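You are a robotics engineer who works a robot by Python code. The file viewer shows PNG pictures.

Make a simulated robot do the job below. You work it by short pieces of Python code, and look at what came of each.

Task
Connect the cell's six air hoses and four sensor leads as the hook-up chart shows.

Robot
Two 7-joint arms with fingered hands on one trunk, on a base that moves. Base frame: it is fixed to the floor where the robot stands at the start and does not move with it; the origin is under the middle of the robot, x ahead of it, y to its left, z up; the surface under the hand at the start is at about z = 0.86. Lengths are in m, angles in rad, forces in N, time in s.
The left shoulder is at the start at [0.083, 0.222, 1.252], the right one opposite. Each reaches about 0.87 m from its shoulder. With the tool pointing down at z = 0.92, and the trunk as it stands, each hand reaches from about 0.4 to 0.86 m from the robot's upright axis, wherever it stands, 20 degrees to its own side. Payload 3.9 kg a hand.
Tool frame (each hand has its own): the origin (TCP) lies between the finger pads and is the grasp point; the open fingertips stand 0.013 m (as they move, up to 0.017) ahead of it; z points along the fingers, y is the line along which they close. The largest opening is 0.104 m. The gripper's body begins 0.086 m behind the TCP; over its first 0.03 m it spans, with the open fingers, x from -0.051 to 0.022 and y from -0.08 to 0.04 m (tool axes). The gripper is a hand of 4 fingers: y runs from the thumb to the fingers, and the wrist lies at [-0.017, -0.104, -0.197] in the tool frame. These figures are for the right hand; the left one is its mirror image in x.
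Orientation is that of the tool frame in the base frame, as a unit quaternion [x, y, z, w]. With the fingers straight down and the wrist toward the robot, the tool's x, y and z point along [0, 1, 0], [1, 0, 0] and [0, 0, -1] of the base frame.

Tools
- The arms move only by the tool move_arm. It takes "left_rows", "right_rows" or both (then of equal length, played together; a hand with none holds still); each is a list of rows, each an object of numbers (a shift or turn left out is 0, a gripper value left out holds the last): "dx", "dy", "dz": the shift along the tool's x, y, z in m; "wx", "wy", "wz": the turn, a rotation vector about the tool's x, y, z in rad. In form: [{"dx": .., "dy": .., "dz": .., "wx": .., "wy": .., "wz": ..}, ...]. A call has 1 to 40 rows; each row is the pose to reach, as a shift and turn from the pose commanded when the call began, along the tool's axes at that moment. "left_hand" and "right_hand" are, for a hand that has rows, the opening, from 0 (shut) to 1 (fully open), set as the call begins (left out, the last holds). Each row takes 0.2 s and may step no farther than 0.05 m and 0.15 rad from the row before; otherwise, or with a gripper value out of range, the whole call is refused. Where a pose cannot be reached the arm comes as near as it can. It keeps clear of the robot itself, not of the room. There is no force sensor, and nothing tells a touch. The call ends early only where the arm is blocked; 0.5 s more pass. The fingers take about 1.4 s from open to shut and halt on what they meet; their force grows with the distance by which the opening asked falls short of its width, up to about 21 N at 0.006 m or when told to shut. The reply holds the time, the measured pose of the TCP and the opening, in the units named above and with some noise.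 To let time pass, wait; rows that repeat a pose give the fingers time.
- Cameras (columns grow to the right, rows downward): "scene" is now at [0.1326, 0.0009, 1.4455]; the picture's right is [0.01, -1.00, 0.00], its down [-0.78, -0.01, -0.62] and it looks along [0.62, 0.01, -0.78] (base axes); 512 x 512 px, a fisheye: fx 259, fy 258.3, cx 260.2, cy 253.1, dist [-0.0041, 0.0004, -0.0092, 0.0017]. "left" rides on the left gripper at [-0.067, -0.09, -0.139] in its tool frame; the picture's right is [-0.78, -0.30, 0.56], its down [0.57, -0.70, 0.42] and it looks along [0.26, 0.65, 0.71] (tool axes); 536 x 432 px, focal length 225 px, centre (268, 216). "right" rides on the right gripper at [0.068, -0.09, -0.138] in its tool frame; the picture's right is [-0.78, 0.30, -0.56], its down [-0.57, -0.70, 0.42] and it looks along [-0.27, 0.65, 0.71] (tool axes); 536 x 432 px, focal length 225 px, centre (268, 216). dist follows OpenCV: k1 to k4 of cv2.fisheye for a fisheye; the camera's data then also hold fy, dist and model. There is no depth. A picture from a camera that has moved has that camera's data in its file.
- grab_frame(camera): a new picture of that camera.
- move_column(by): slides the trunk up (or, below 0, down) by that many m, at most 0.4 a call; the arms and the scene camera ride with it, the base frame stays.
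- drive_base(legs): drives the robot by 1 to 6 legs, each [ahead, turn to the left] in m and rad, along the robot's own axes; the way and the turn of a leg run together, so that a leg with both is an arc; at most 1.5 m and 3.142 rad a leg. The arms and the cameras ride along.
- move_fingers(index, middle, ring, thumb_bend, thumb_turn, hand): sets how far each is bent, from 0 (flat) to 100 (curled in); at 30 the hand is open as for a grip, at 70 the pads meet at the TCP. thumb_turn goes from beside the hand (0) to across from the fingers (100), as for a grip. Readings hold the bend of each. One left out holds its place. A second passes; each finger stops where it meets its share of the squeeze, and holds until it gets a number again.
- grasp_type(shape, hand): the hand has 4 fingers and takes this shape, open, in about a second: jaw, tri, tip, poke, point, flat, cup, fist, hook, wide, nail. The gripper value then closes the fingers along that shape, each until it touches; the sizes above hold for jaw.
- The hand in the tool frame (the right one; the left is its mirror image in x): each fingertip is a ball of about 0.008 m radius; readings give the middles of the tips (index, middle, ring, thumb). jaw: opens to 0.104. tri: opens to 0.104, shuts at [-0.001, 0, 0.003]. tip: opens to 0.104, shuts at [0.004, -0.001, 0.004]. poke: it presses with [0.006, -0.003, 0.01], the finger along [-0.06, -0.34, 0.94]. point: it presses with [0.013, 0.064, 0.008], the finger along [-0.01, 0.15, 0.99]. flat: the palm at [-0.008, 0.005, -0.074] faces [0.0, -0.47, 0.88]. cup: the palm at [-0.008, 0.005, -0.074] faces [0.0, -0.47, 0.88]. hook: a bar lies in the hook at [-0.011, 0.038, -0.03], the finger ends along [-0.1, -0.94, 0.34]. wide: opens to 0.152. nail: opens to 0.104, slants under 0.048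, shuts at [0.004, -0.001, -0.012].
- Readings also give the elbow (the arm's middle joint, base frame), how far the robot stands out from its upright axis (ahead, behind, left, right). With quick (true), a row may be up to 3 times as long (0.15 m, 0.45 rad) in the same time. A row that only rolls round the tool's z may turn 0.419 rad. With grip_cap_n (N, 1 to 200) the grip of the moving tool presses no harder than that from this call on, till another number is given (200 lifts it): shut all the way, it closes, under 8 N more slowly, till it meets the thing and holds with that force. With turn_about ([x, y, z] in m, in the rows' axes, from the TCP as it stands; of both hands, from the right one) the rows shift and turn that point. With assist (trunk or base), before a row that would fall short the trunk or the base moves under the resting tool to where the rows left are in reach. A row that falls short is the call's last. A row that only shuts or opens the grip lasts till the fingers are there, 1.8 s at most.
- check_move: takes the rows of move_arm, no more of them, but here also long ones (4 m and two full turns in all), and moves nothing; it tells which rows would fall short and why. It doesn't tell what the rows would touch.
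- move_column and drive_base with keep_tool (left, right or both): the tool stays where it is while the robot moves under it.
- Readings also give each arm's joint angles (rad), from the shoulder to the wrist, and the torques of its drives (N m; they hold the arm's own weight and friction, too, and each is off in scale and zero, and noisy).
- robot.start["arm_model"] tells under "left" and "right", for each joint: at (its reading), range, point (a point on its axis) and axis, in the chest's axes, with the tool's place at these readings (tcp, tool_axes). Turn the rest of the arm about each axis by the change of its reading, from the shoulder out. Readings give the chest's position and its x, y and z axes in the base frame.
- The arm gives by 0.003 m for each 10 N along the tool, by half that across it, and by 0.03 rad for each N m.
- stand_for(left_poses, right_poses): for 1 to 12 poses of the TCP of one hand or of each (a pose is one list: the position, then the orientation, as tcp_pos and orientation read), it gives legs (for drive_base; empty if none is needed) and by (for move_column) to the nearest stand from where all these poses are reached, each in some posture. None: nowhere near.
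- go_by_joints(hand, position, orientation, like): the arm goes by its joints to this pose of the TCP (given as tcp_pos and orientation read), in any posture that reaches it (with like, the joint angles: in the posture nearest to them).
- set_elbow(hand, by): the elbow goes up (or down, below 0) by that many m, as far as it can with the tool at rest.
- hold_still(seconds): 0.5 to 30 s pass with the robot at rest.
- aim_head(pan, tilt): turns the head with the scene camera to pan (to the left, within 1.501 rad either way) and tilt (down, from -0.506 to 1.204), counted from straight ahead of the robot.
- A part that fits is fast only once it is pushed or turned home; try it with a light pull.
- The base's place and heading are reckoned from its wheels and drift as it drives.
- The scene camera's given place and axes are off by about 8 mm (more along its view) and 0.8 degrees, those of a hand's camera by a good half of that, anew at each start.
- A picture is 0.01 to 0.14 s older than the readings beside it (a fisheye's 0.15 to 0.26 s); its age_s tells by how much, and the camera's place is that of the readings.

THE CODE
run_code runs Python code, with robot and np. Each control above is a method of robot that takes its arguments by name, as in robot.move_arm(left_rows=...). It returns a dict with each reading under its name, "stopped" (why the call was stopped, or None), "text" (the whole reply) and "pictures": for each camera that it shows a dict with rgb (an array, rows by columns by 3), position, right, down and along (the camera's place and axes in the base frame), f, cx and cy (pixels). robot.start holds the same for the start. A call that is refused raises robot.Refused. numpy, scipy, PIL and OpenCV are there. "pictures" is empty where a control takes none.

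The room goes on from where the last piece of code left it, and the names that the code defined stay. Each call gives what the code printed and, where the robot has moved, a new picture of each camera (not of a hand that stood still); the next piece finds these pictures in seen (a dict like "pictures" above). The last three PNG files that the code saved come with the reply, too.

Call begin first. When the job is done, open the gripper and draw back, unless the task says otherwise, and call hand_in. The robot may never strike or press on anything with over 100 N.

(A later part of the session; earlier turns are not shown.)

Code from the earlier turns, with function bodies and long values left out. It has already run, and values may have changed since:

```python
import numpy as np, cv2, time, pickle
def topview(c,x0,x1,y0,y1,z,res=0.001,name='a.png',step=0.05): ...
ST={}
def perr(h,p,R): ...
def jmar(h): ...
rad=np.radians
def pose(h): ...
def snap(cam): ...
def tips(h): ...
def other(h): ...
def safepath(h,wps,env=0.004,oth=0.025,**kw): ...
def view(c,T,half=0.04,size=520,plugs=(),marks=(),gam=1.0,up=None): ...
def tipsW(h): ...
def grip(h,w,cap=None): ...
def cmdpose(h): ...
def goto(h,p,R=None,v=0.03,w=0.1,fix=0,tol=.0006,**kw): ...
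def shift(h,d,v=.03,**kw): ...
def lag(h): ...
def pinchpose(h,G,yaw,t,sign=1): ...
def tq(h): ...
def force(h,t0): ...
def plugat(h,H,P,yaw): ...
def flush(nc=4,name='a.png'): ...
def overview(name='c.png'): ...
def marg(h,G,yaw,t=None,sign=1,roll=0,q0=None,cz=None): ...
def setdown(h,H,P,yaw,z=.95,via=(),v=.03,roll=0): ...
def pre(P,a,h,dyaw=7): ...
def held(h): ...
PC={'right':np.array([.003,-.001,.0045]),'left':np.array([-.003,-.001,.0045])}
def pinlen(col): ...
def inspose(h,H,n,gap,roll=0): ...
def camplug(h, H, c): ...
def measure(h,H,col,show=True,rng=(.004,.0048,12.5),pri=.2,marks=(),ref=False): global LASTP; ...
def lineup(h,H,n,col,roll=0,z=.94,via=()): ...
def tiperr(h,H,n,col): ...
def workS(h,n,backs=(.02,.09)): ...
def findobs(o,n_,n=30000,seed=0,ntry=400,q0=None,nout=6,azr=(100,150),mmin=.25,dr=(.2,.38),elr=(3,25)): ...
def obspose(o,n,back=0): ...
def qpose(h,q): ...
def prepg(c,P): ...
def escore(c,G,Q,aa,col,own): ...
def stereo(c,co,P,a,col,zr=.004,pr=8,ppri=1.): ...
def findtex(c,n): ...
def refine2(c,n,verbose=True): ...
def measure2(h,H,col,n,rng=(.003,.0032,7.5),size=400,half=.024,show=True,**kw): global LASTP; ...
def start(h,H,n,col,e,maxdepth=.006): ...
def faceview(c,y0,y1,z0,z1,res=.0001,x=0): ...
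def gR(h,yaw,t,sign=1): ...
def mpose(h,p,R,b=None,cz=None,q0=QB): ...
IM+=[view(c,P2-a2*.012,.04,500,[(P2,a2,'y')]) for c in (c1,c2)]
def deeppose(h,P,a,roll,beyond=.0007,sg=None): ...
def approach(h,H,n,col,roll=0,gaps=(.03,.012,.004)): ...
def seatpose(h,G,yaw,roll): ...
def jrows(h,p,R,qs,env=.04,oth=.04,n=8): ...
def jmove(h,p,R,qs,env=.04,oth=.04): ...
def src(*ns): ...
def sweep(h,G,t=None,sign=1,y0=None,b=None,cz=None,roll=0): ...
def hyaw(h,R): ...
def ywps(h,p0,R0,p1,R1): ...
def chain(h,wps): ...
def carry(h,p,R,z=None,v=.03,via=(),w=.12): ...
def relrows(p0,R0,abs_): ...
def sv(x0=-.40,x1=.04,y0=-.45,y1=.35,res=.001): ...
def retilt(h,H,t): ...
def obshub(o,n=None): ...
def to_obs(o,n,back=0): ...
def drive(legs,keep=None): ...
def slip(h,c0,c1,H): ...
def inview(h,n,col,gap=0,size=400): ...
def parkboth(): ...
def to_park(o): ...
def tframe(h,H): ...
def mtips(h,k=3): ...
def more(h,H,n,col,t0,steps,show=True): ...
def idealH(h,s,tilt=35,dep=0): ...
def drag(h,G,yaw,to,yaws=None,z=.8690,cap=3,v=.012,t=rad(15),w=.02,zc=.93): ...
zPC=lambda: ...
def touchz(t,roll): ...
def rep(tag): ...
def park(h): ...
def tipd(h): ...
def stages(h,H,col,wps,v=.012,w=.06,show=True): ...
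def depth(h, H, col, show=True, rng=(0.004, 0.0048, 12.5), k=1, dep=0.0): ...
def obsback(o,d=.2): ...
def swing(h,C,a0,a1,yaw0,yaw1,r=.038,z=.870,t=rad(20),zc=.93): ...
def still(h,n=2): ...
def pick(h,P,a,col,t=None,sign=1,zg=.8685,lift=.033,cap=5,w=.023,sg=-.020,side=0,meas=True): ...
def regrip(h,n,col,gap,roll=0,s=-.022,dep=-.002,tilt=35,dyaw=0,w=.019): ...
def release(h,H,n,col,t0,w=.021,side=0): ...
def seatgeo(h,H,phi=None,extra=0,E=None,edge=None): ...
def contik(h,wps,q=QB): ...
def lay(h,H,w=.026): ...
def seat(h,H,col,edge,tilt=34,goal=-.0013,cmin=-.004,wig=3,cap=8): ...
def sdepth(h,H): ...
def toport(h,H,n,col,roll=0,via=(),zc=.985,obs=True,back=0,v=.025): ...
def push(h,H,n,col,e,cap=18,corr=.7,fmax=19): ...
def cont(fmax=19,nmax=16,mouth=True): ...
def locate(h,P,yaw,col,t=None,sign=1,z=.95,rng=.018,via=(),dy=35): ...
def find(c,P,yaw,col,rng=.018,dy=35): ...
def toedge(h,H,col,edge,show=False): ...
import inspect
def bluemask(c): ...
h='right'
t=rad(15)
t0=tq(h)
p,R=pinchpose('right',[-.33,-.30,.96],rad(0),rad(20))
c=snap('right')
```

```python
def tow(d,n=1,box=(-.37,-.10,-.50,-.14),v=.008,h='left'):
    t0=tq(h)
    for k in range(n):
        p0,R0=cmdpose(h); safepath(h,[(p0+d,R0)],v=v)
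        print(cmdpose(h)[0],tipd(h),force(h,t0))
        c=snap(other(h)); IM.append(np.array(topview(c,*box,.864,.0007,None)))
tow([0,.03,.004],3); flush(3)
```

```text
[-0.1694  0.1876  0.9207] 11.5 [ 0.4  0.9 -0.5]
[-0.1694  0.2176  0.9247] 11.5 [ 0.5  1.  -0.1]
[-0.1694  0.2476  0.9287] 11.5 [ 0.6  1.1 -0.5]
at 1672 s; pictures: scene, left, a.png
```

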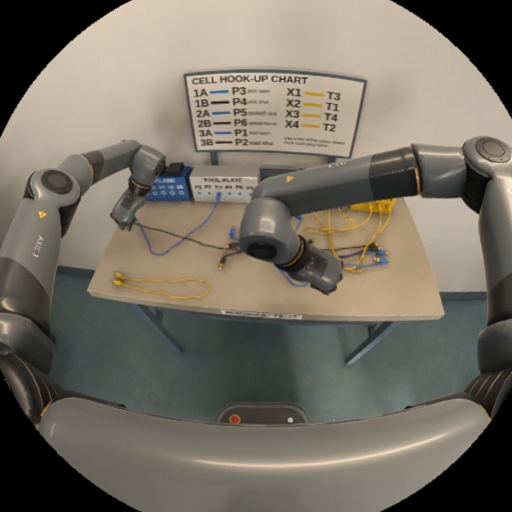

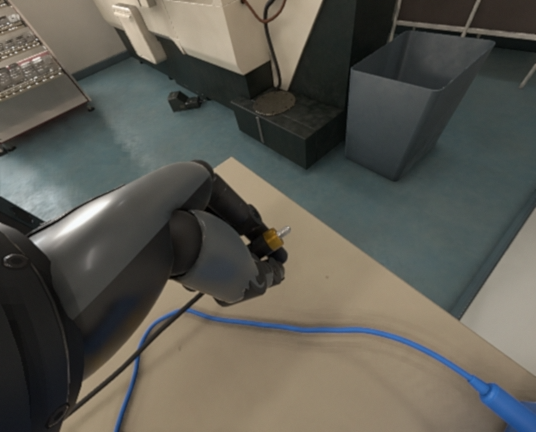

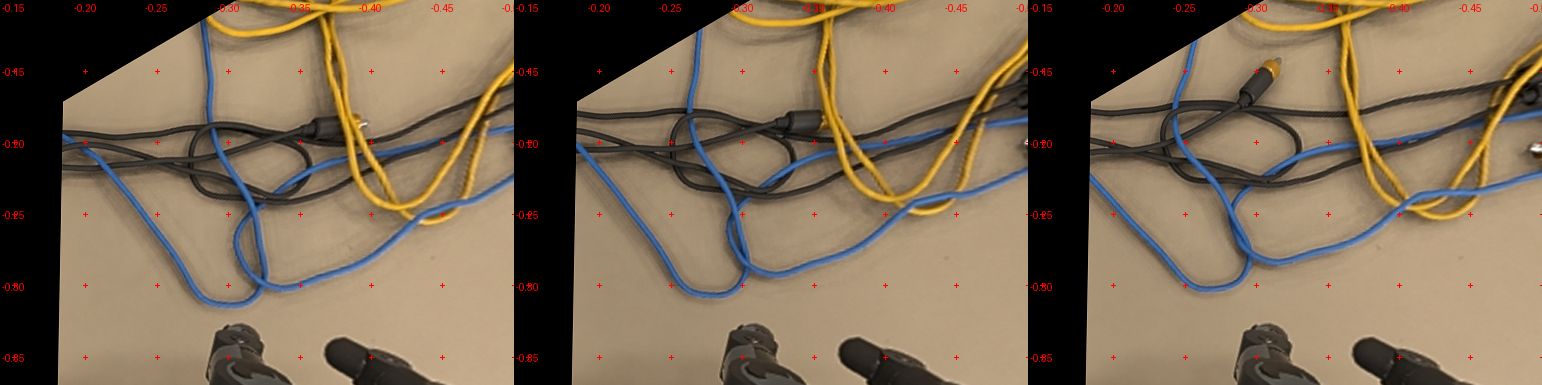

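```python
h='right'
p,R=pinchpose(h,[-.25,-.17,.95],rad(-90),rad(10))
carry(h,p,R,z=.96,v=.04); still(h)
c=snap(h); print(c['position'],c['along'])
IM.append(np.array(topview(c,-.32,-.08,-.40,.02,.864,.0003,None)))
flush()
```

```text
[-0.175  -0.2248  1.1101] [-0.5565  0.3278 -0.7635]
at 1680 s; pictures: scene, right, a.png
```

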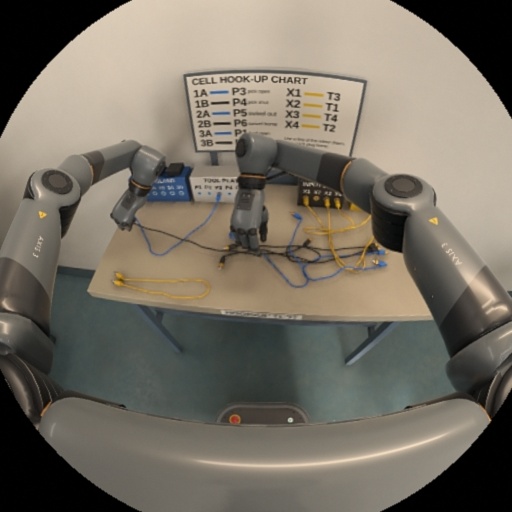

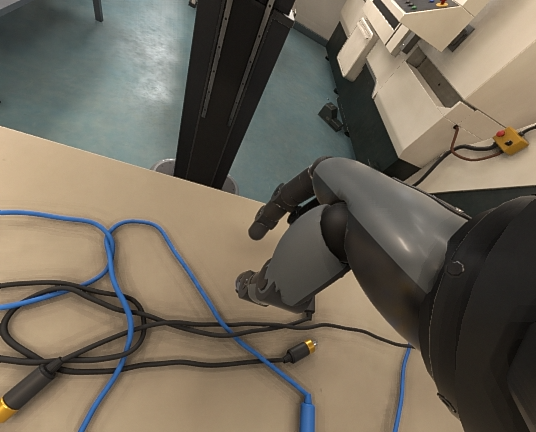

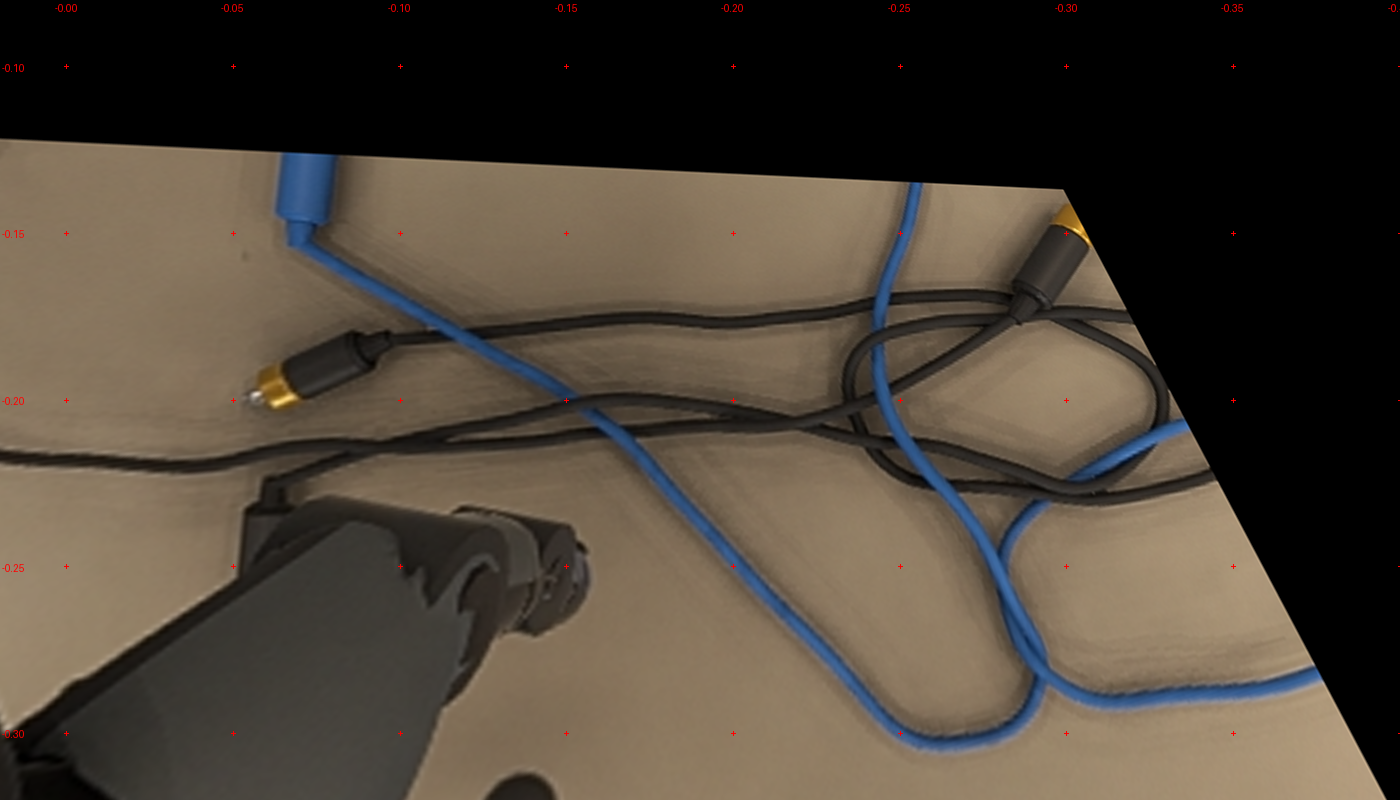

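```python
def gate(G,yaw=-90,w=.024,z=.870,t=10,h='right'):
    G=np.r_[G[:2],z]; p,R=pinchpose(h,G,rad(yaw),rad(t)); grip(h,w)
    carry(h,p+[0,0,.025],R,z=.91); goto(h,p+[0,0,.014],R,v=.008); e=perr(h,p+[0,0,.014],R)[0]; e[2]=0; t0=tq(h)
    goto(h,p+.7*e,R,v=.003); print('gate',force(h,t0),np.round(tipsW(h),4)); IM.append(view(snap(h),G,.06,500))
gate([-.206,-.216])
def tow2(d,n=1,v=.006,h='left',fmax=6,half=.06):
    t0=tq(h); o=other(h); t1=tq(o)
    for k in range(n):
        p0,R0=cmdpose(h); safepath(h,[(p0+d,R0)],v=v); F=force(h,t0)
        print(cmdpose(h)[0],tipd(h),F,force(o,t1))
        po,Ro=pose(o); IM.append(view(snap(o),po+Ro@PC[o],half,500))
        if np.linalg.norm(F)>fmax: break
tow2([0,.02,.004],2); flush(3)
```

```text
gate [ 4.9 -1.1  6.6] [[-0.2296 -0.2155  0.8857]
 [-0.1891 -0.2207  0.8855]]
[-0.1694  0.2676  0.9327] 11.5 [0.  0.7 0. ] [-0.6  0.3 -0.6]
[-0.1694  0.2876  0.9367] 11.6 [-0.2  0.9 -0.9] [-0.5  0.1 -0.5]
at 1691 s; pictures: scene, right, left, a.png
```

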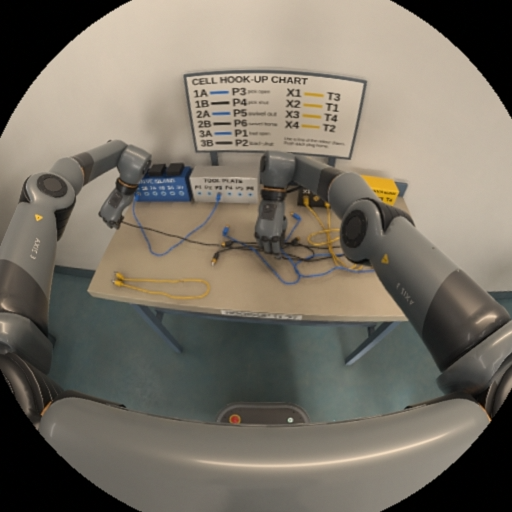

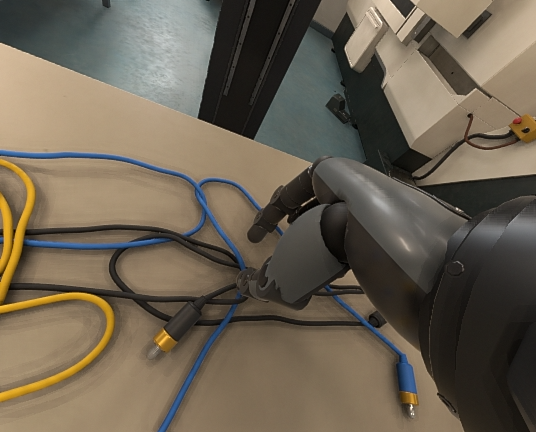

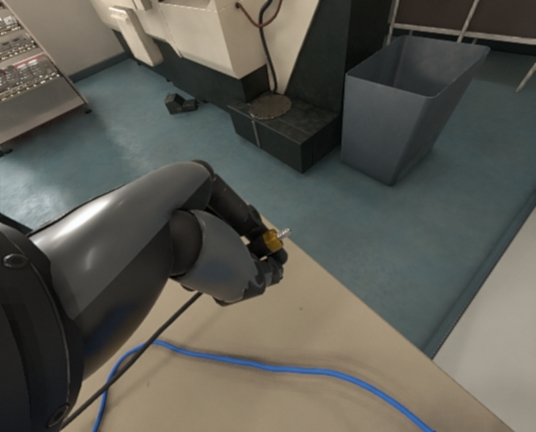

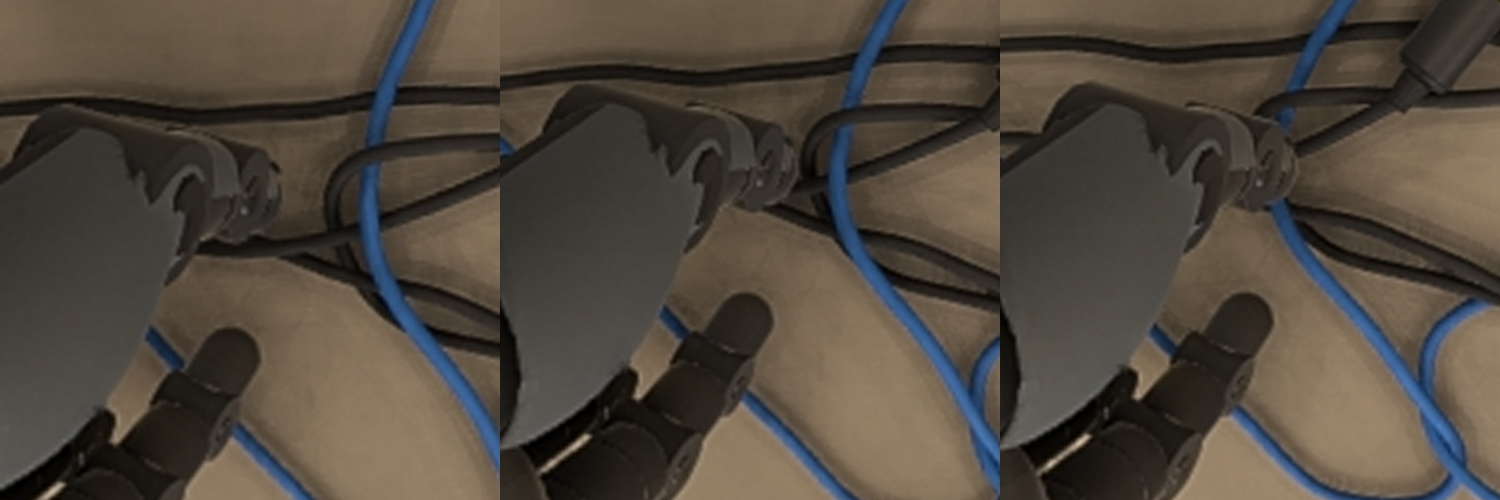

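```python
h='right'; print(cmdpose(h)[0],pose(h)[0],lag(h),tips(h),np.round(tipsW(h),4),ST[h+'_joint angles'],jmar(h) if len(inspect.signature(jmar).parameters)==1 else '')
print(pinchpose(h,[-.206,-.216,.87],rad(-90),rad(10))[0]); print(ST.get('text','')[:600])
print([ (k,ST[k]) for k in ST if 'tips' in k])
```

```text
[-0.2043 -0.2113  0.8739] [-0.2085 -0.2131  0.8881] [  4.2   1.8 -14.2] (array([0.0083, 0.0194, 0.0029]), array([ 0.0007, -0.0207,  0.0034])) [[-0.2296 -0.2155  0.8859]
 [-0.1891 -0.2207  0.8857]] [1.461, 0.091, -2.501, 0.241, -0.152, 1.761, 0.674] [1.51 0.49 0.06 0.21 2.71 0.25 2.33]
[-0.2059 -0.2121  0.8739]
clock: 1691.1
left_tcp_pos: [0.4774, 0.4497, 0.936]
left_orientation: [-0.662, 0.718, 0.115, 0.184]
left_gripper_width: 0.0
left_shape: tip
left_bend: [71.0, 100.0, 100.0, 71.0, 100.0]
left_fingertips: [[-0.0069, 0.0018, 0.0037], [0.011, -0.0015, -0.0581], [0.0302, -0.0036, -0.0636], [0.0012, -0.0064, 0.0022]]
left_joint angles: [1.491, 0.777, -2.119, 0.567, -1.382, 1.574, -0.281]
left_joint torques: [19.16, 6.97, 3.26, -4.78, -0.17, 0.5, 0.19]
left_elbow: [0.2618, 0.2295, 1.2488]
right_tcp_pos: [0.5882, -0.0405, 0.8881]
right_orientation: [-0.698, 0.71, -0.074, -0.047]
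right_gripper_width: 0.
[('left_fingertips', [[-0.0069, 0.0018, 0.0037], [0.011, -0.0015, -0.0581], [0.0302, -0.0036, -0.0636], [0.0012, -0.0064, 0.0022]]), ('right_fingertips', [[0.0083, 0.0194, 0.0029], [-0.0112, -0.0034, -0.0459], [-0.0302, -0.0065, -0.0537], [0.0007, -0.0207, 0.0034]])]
at 1691 s; pictures: none, as the robot has not moved
```

```python
h='right'; p,R=pose(h); goto(h,p+[-.02,-.02,.05],R,v=.015); print(lag(h))
drive([[.13,0]],keep='both')
p,R=pinchpose(h,[-.25,-.17,.95],rad(-90),rad(10))
carry(h,p,R,z=.95,v=.04); still(h)
c=snap(h); IM.append(np.array(topview(c,-.32,-.08,-.40,.02,.864,.0003,None))); flush()
```

```text
[  6.7   0.4 -14.3]
drive None [-0.646 -0.204  0.067]
at 1700 s; pictures: scene, right, a.png
```

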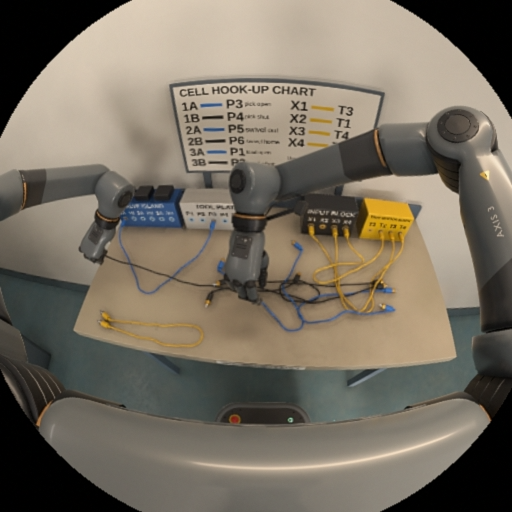

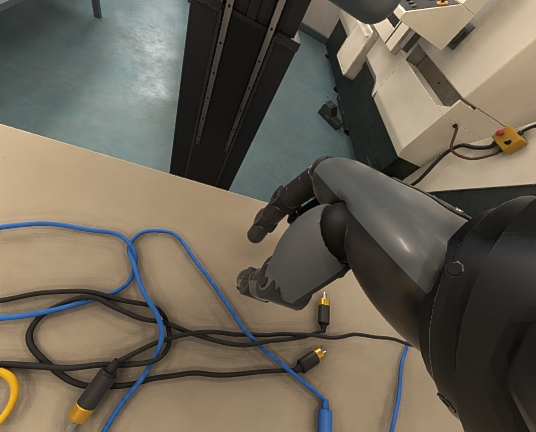

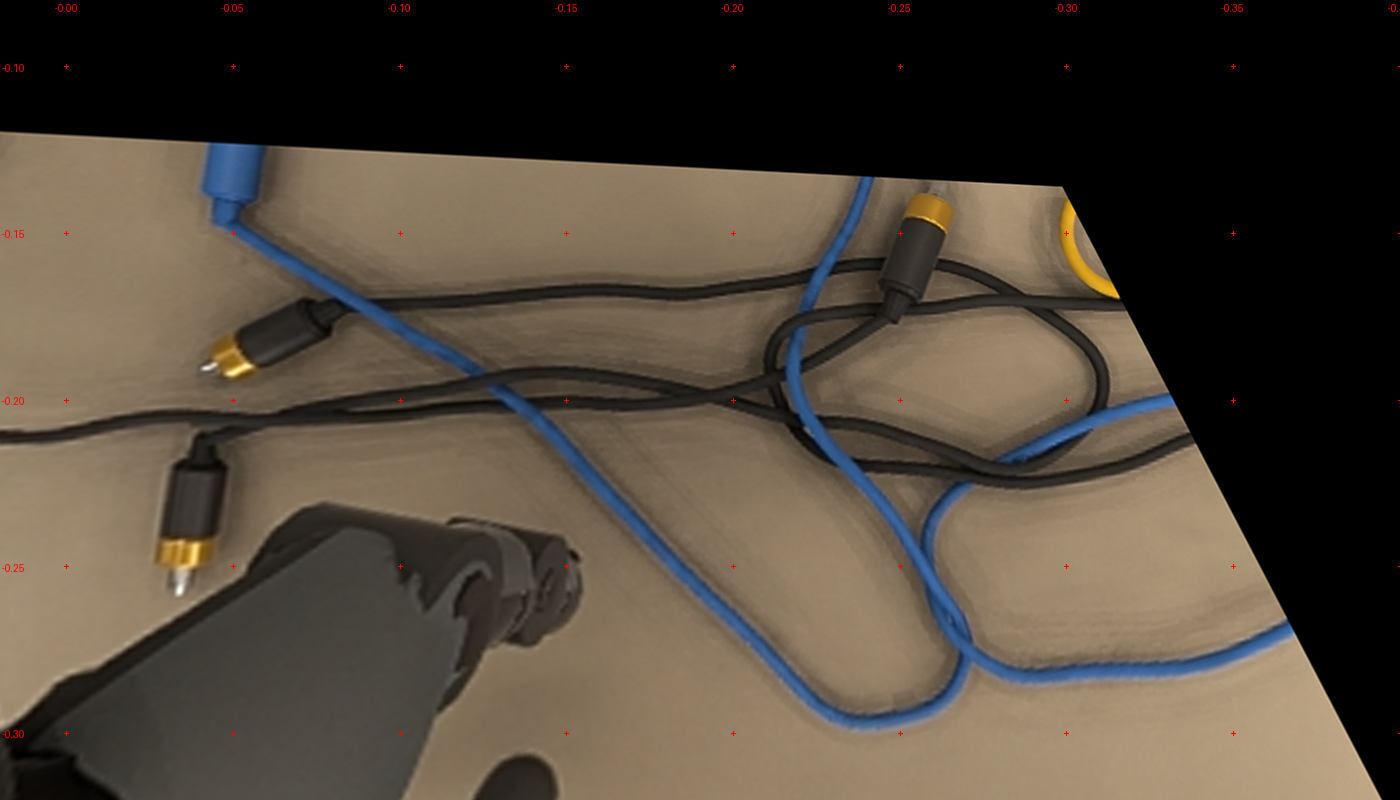

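```python
print(lag('right'),lag('left'))
gate([-.197,-.194]); print(lag('right'))
if tipsW('right')[0][2]<.873: tow2([0,.015,.004],2)
flush(3)
```

```text
[-1.  -2.   0.4] [-0.1  0.   0. ]
gate [-1.   0.4 -1.1] [[-0.2172 -0.1937  0.8727]
 [-0.1768 -0.199   0.8723]]
[-1.2  1.3 -0.9]
[-0.171   0.3033  0.9402] 12.0 [0.2 0.8 0.7] [ 0.3 -0.7  0.5]
[-0.171   0.3183  0.9442] 12.0 [ 0.5  0.1 -0.1] [ 0.3 -0.4  0.9]
at 1706 s; pictures: scene, right, left, a.png
```

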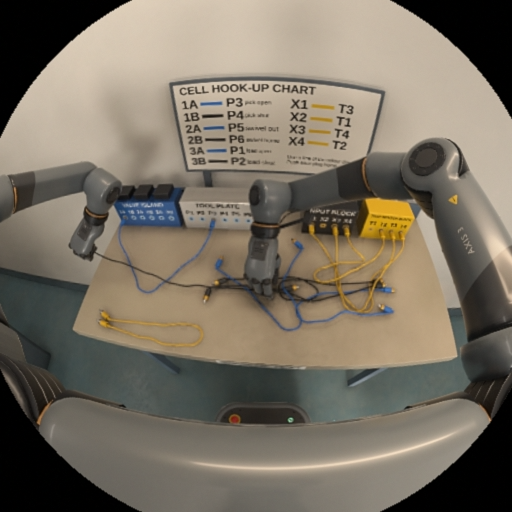

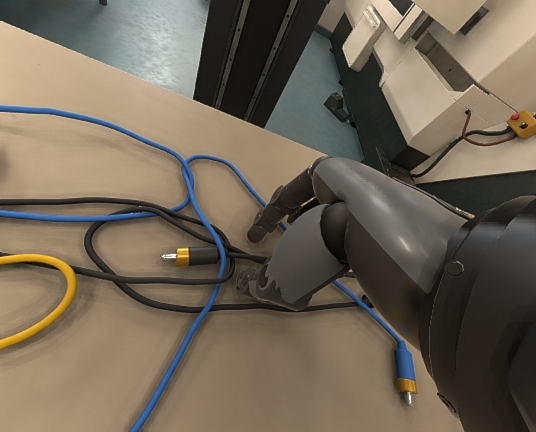

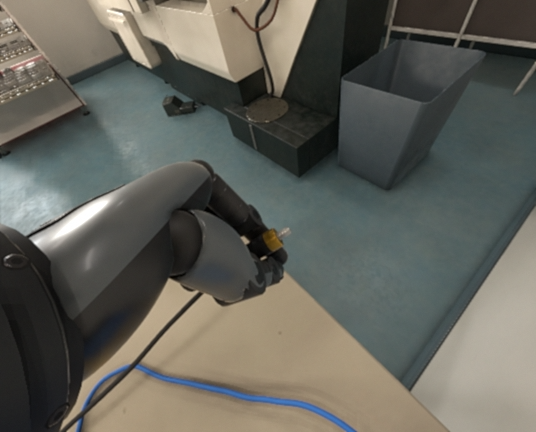

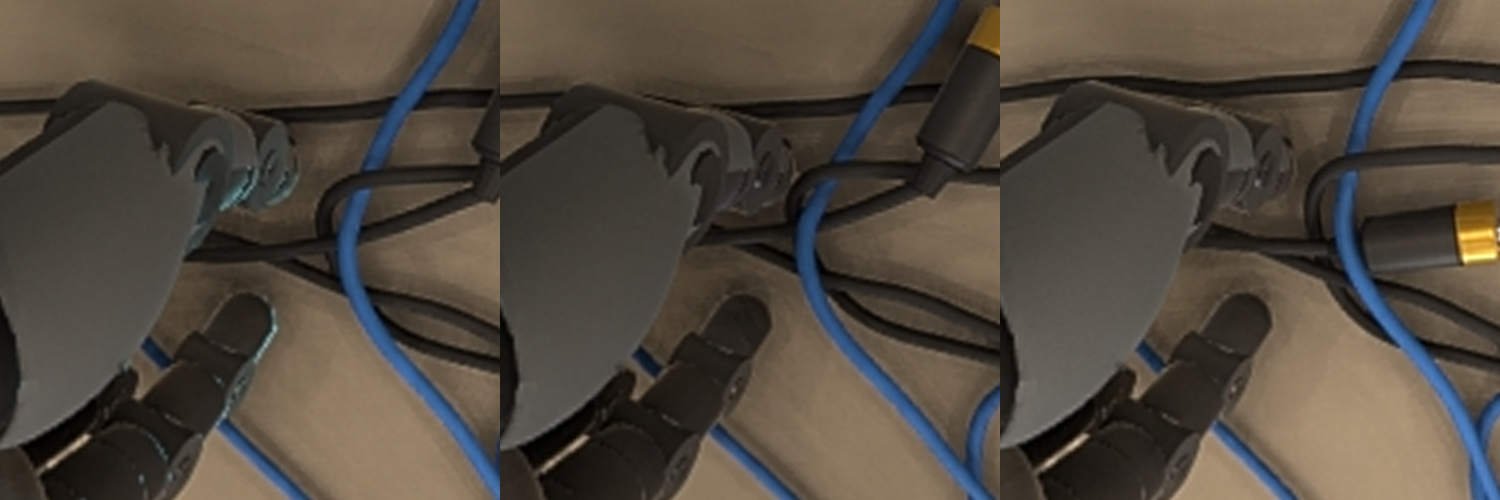

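```python
tow2([0,.012,.006],3); flush(3)
```

```text
[-0.171   0.3303  0.9502] 12.0 [0.1 0.4 0.1] [-0.1  0.1 -0.2]
[-0.171   0.3423  0.9562] 12.0 [0.1 1.  1.5] [-0.1 -0.6  0.1]
[-0.171   0.3543  0.9622] 12.6 [ 0.3 -0.1  0.3] [ 0.4 -0.2  0.6]
at 1710 s; pictures: scene, left, a.png
```

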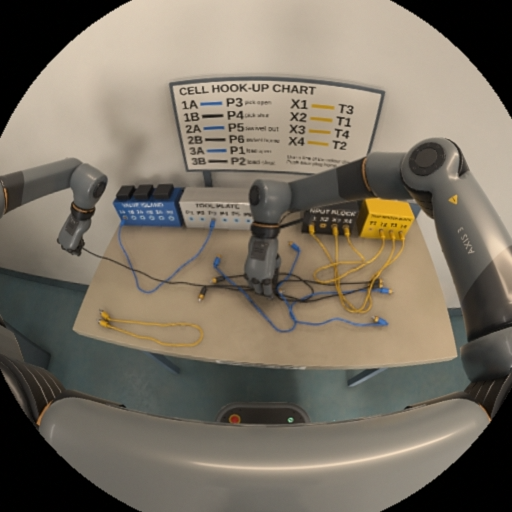

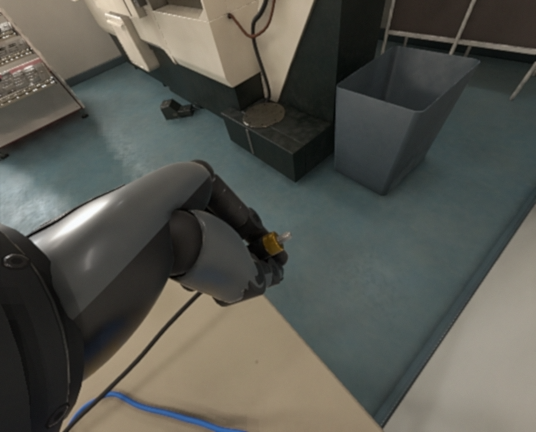

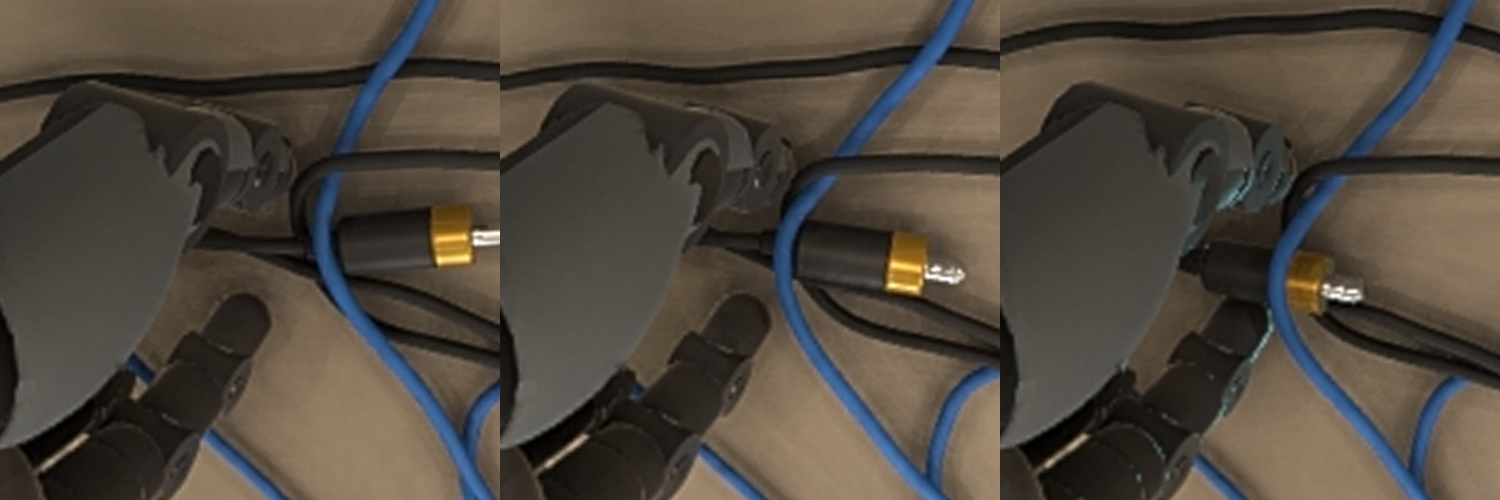

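```python
tow2([0,.012,.008],2)
def above(x,y,box=None,h='right',yaw=-90,res=.0004):
    shift(h,[0,0,max(0,.92-cmdpose(h)[0][2])],v=.012)
    carry(h,*pinchpose(h,[x-.055,y+.03,.95],rad(yaw),rad(10)),z=.95,v=.04); still(h)
    c=snap(h); box=box or (x-.11,x+.08,y-.17,y+.15); IM.append(np.array(topview(c,*box,.864,res,None))); return c
c=above(-.20,-.10); flush(2)
```

```text
[-0.171   0.3663  0.9702] 12.6 [-0.3  0.5 -0.1] [-0.2 -0.2 -0.7]
[-0.171   0.3783  0.9782] 12.6 [ 0.3  0.4 -1. ] [-0.4  0.4 -1.1]
at 1719 s; pictures: scene, right, left, a.png
```

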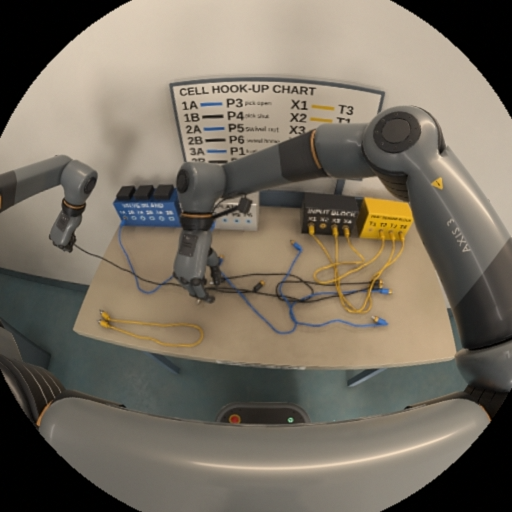

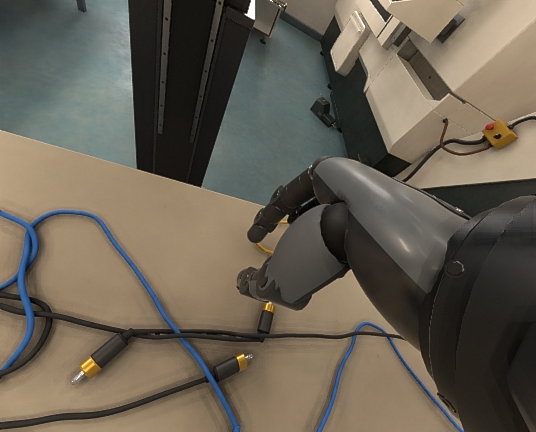

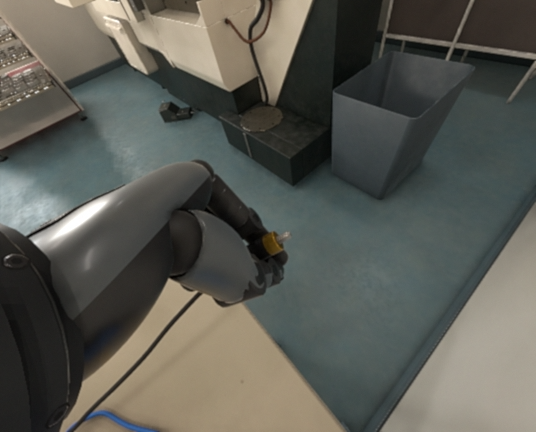

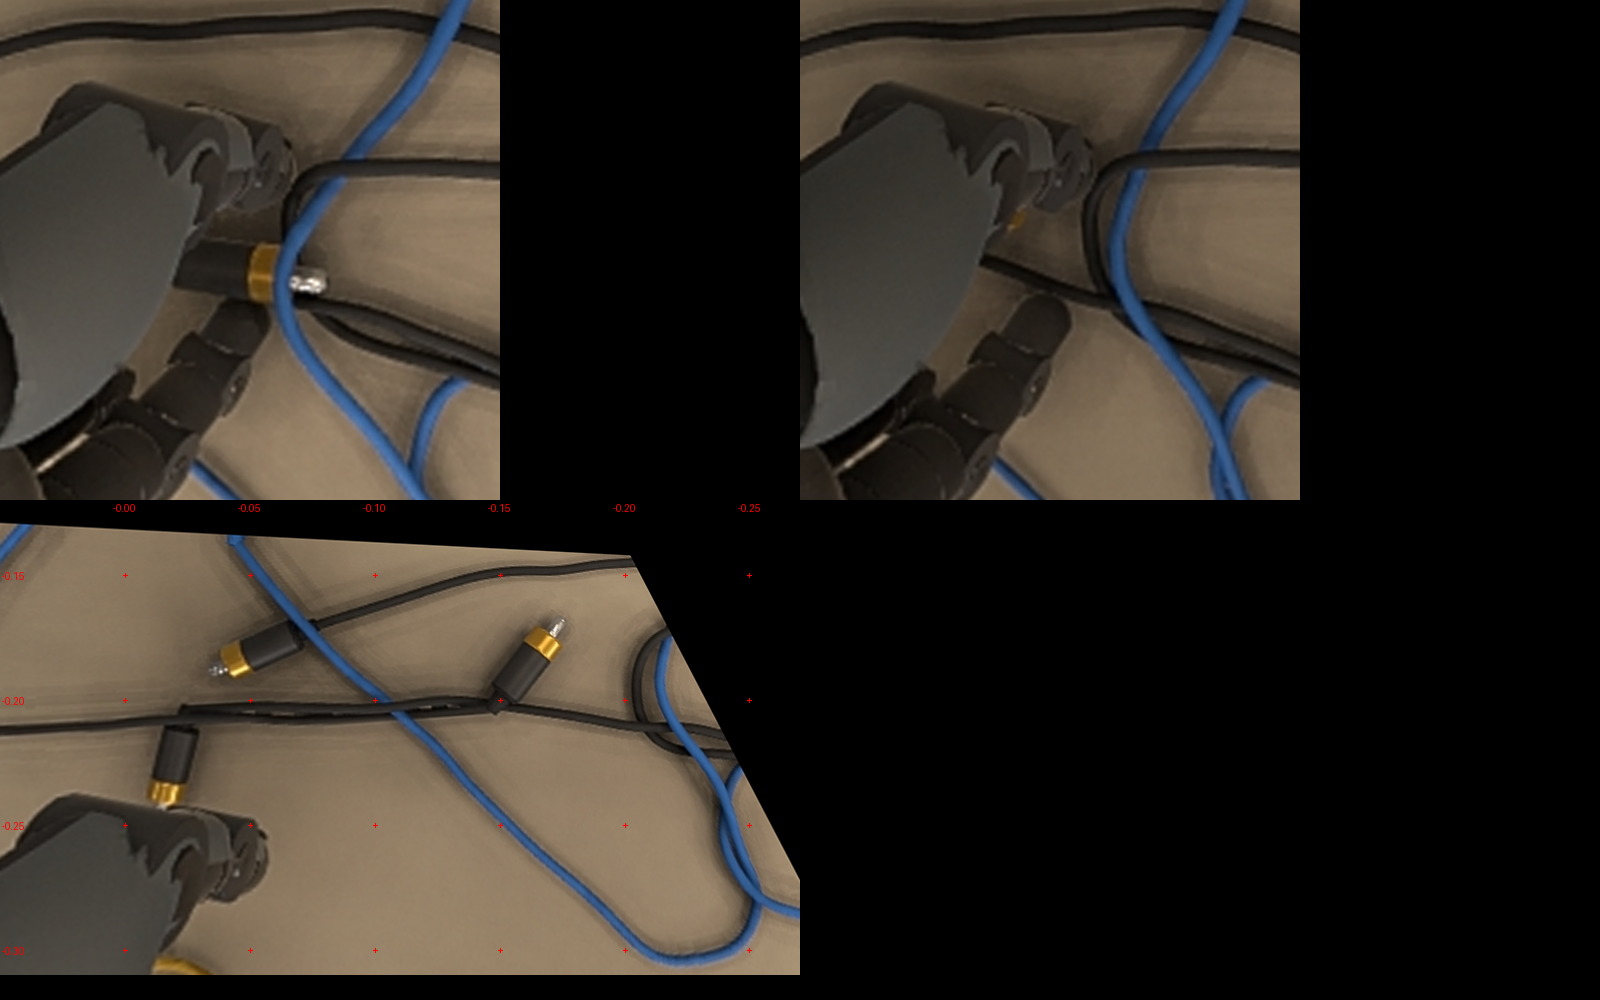

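```python
gate([-.208,-.083],yaw=-70,w=.025)
tow2([0,.016,.008],5); flush(3)
```

```text
gate [ 0.1 -0.1 -0.6] [[-0.2283 -0.0881  0.8727]
 [-0.1885 -0.0795  0.8734]]
[-0.171   0.3943  0.9862] 12.6 [-0.   1.2 -0.5] [0.2 0.6 0.3]
[-0.171   0.4103  0.9942] 12.6 [ 0.3  1.6 -1.5] [ 0.2 -0.2  0.1]
[-0.171   0.4263  1.0022] 12.6 [ 0.6  1.  -1.4] [ 0.5 -0.2  0.1]
[-0.171   0.4423  1.0102] 12.6 [ 0.6  1.9 -0.7] [-0.1 -0.7 -0.3]
[-0.171   0.4583  1.0182] 12.6 [ 0.7  1.  -1.2] [0.5 0.2 0.8]
at 1730 s; pictures: scene, right, left, a.png
```

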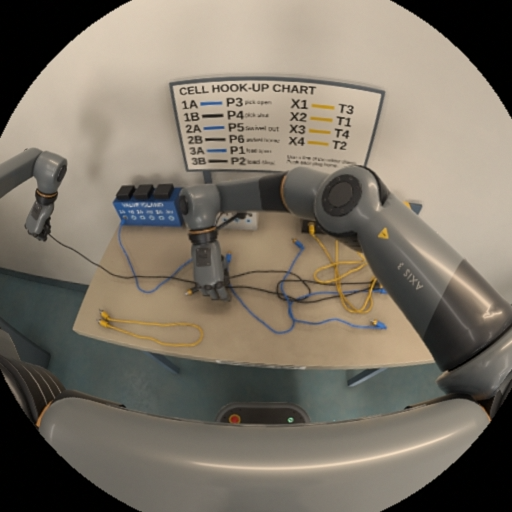

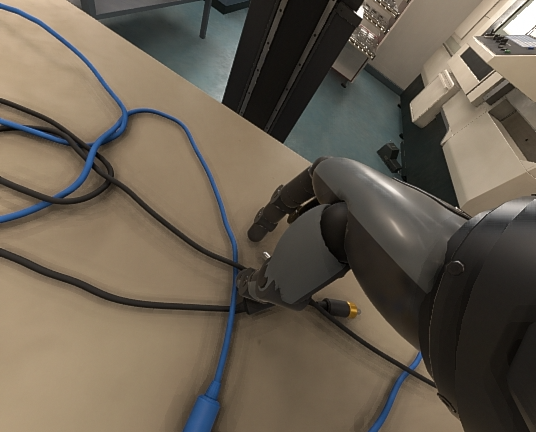

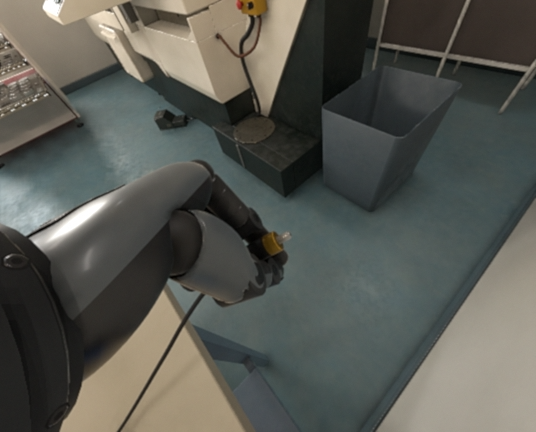

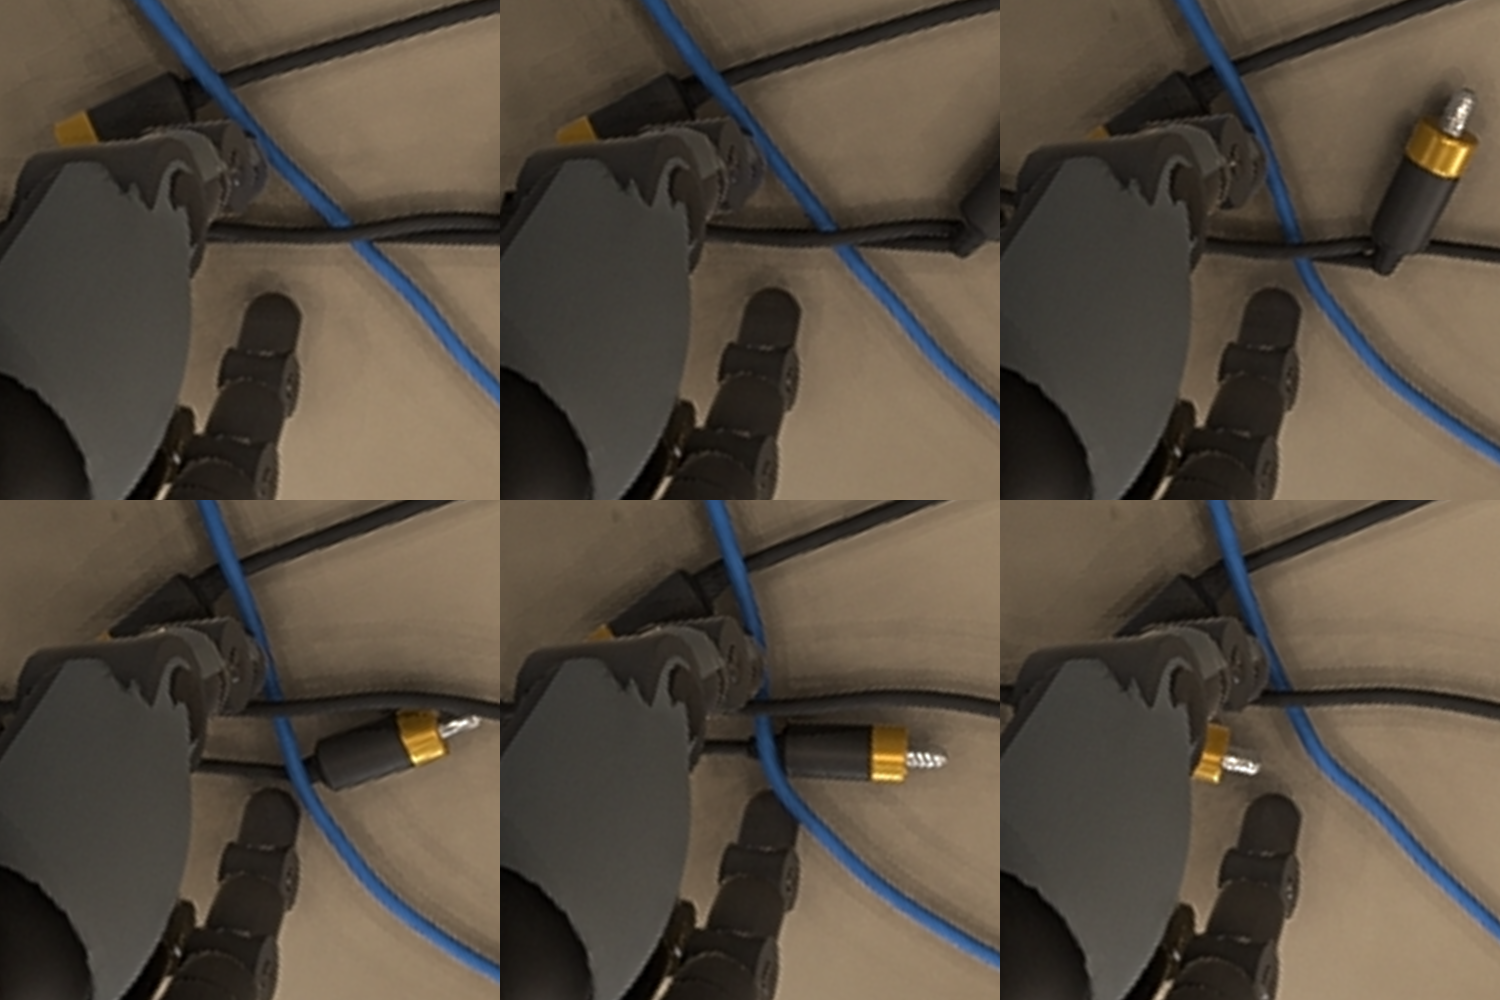

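```python
tow2([-.01,.016,.014],2); IM.clear()
shift('right',[0,0,.06],v=.012)
carry('right',*park('right'),z=1.0,v=.05)
overview()
```

```text
[-0.181   0.4743  1.0322] 12.6 [-0.1  0.1  0.5] [-0.3 -0.  -0.3]
[-0.191   0.4903  1.0462] 12.6 [ 0.8  0.6 -0.5] [-0.3 -0.  -0.5]
at 1739 s; pictures: scene, right, left, c.png
```

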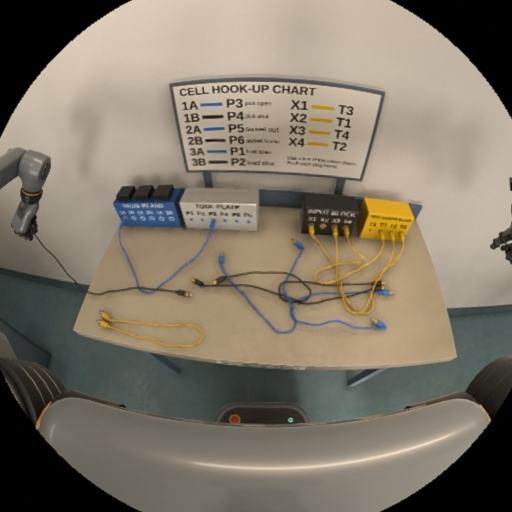

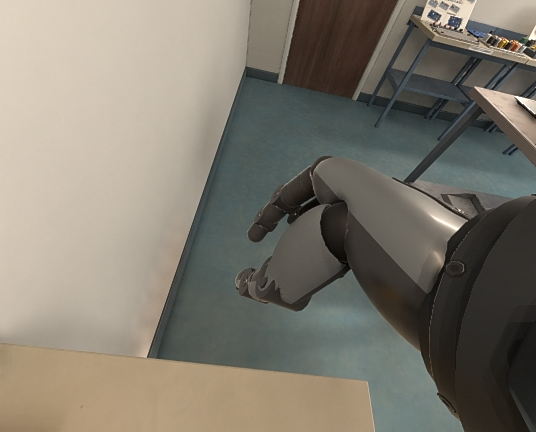

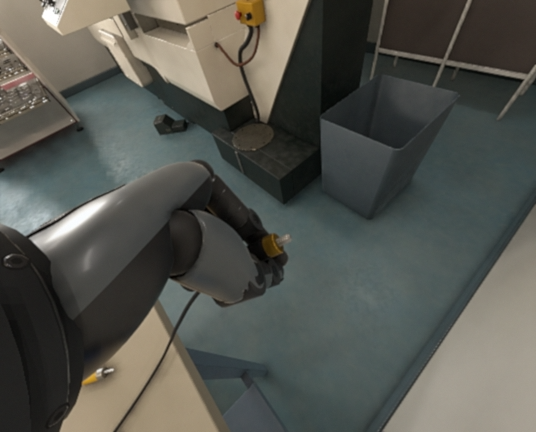

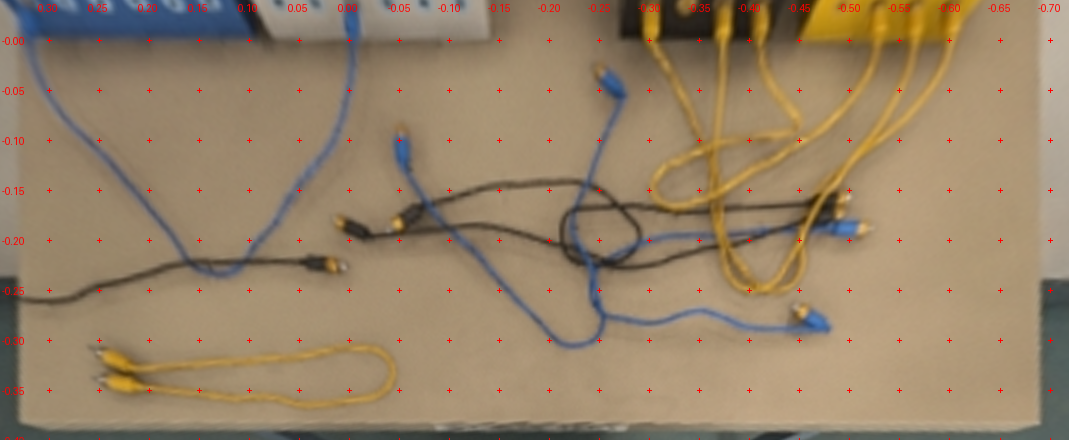

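```python
for y in (-.04,-.2,-.35,-.5,-.65):
    print(y,sweep('right',[-.335,y,.87],t=rad(15),y0=-90))
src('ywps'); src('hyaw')
```

```text
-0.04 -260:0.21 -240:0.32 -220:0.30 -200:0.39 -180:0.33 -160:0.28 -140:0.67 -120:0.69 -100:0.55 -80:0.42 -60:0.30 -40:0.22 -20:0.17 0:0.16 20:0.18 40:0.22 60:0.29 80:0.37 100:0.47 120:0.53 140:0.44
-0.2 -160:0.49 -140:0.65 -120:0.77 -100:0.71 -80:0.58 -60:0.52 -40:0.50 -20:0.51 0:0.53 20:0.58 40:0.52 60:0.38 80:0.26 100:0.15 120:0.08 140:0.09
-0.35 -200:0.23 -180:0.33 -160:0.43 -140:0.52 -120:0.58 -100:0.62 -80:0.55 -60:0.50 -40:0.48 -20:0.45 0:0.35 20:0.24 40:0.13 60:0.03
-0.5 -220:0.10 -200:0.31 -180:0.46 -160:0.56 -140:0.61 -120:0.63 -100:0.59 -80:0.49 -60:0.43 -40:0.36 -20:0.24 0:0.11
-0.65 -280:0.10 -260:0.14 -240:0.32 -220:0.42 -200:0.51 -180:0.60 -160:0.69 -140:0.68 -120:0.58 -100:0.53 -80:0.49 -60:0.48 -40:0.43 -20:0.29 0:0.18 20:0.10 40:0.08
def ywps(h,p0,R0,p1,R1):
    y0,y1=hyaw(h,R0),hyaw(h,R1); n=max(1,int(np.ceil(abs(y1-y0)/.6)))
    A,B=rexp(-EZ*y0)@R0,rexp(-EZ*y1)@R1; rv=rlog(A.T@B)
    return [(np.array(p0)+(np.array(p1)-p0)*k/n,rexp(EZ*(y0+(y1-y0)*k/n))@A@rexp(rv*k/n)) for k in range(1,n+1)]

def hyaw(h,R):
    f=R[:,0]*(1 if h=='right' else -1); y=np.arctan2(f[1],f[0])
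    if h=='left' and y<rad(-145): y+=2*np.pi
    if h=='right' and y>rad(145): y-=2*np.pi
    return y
at 1739 s; pictures: none, as the robot has not moved
```

```python
h='right'; grip(h,0,cap=3)
def post(h,G,yaw,t=15,z=.8692,zc=.95):
    G=np.r_[G[:2],z]; p,R=pinchpose(h,G,rad(yaw),rad(t))
    carry(h,p+[0,0,.025],R,z=zc,v=.04); goto(h,p+[0,0,.012],R,v=.008); e=perr(h,p+[0,0,.012],R)[0]; t0=tq(h)
    goto(h,p+.7*e,R,v=.003); print('post',force(h,t0),np.round(tipsW(h),4)); IM.append(view(snap(h),G,.06,400))
post(h,[-.333,-.015],-35,zc=.97)
t0=tq(h); safepath(h,[pinchpose(h,[-.336,-.14,.8690],rad(-30),rad(15))],v=.006); print(force(h,t0),np.round(tipsW(h),4))
sv(-.42,-.15,-.3,.3,.0007); flush(2)
```

```text
sim right: env 0.051 other 0.127 jmar 0.12 err 0.0001 [ 1.77 -0.29 -1.93  0.82 -0.82  1.68  0.75]
right hand would fall short: row 5 (row 5: the arm would meet the robot's body; short by 0.049 m and 0.0 rad; another posture of the arm reaches the last pose; with assist the robot looks for a place from which the rows are in reach)
Traceback (most recent call last):
  File "code246", line 6, in <module>
    post(h,[-.333,-.015],-35,zc=.97)
    ~~~~^^^^^^^^^^^^^^^^^^^^^^^^^^^^
  File "code246", line 4, in post
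    carry(h,p+[0,0,.025],R,z=zc,v=.04); goto(h,p+[0,0,.012],R,v=.008); e=perr(h,p+[0,0,.012],R)[0]; t0=tq(h)
    ~~~~~^^^^^^^^^^^^^^^^^^^^^^^^^^^^^
  File "code108", line 23, in carry
    return safepath(h,chain(h,wps),v=v,w=w)
  File "code30", line 11, in safepath
    simpath(h,wps); print(t); raise Stop('path refused')
                              ^^^^^^^^^^^^^^^^^^^^^^^^^^
Stop: path refused
at 1743 s; pictures: scene, right
```

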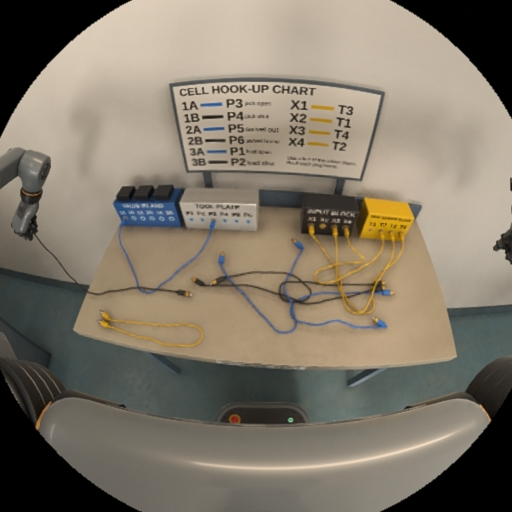

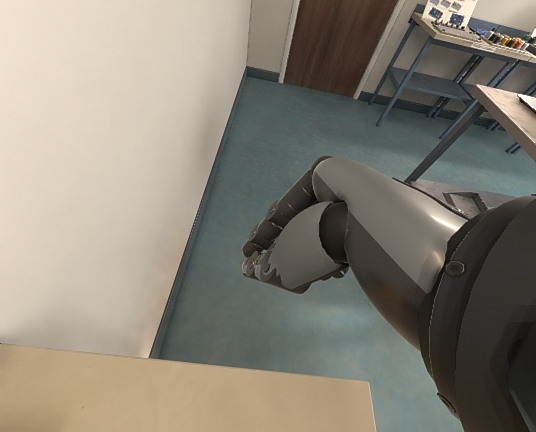

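```python
post(h,[-.333,-.015],-125,zc=.97)
t0=tq(h); safepath(h,[pinchpose(h,[-.336,-.14,.8690],rad(-135),rad(15))],v=.006); print(force(h,t0),np.round(tipsW(h),4))
sv(-.42,-.15,-.3,.3,.0007); flush(2)
```

```text
post [-0.8 -0.  -0.4] [[-0.3405 -0.0147  0.8704]
 [-0.3272 -0.0192  0.8696]]
[-0.8 -0.3 -0.9] [[-0.3402 -0.138   0.872 ]
 [-0.3267 -0.1437  0.8722]]
at 1755 s; pictures: scene, right, a.png
```

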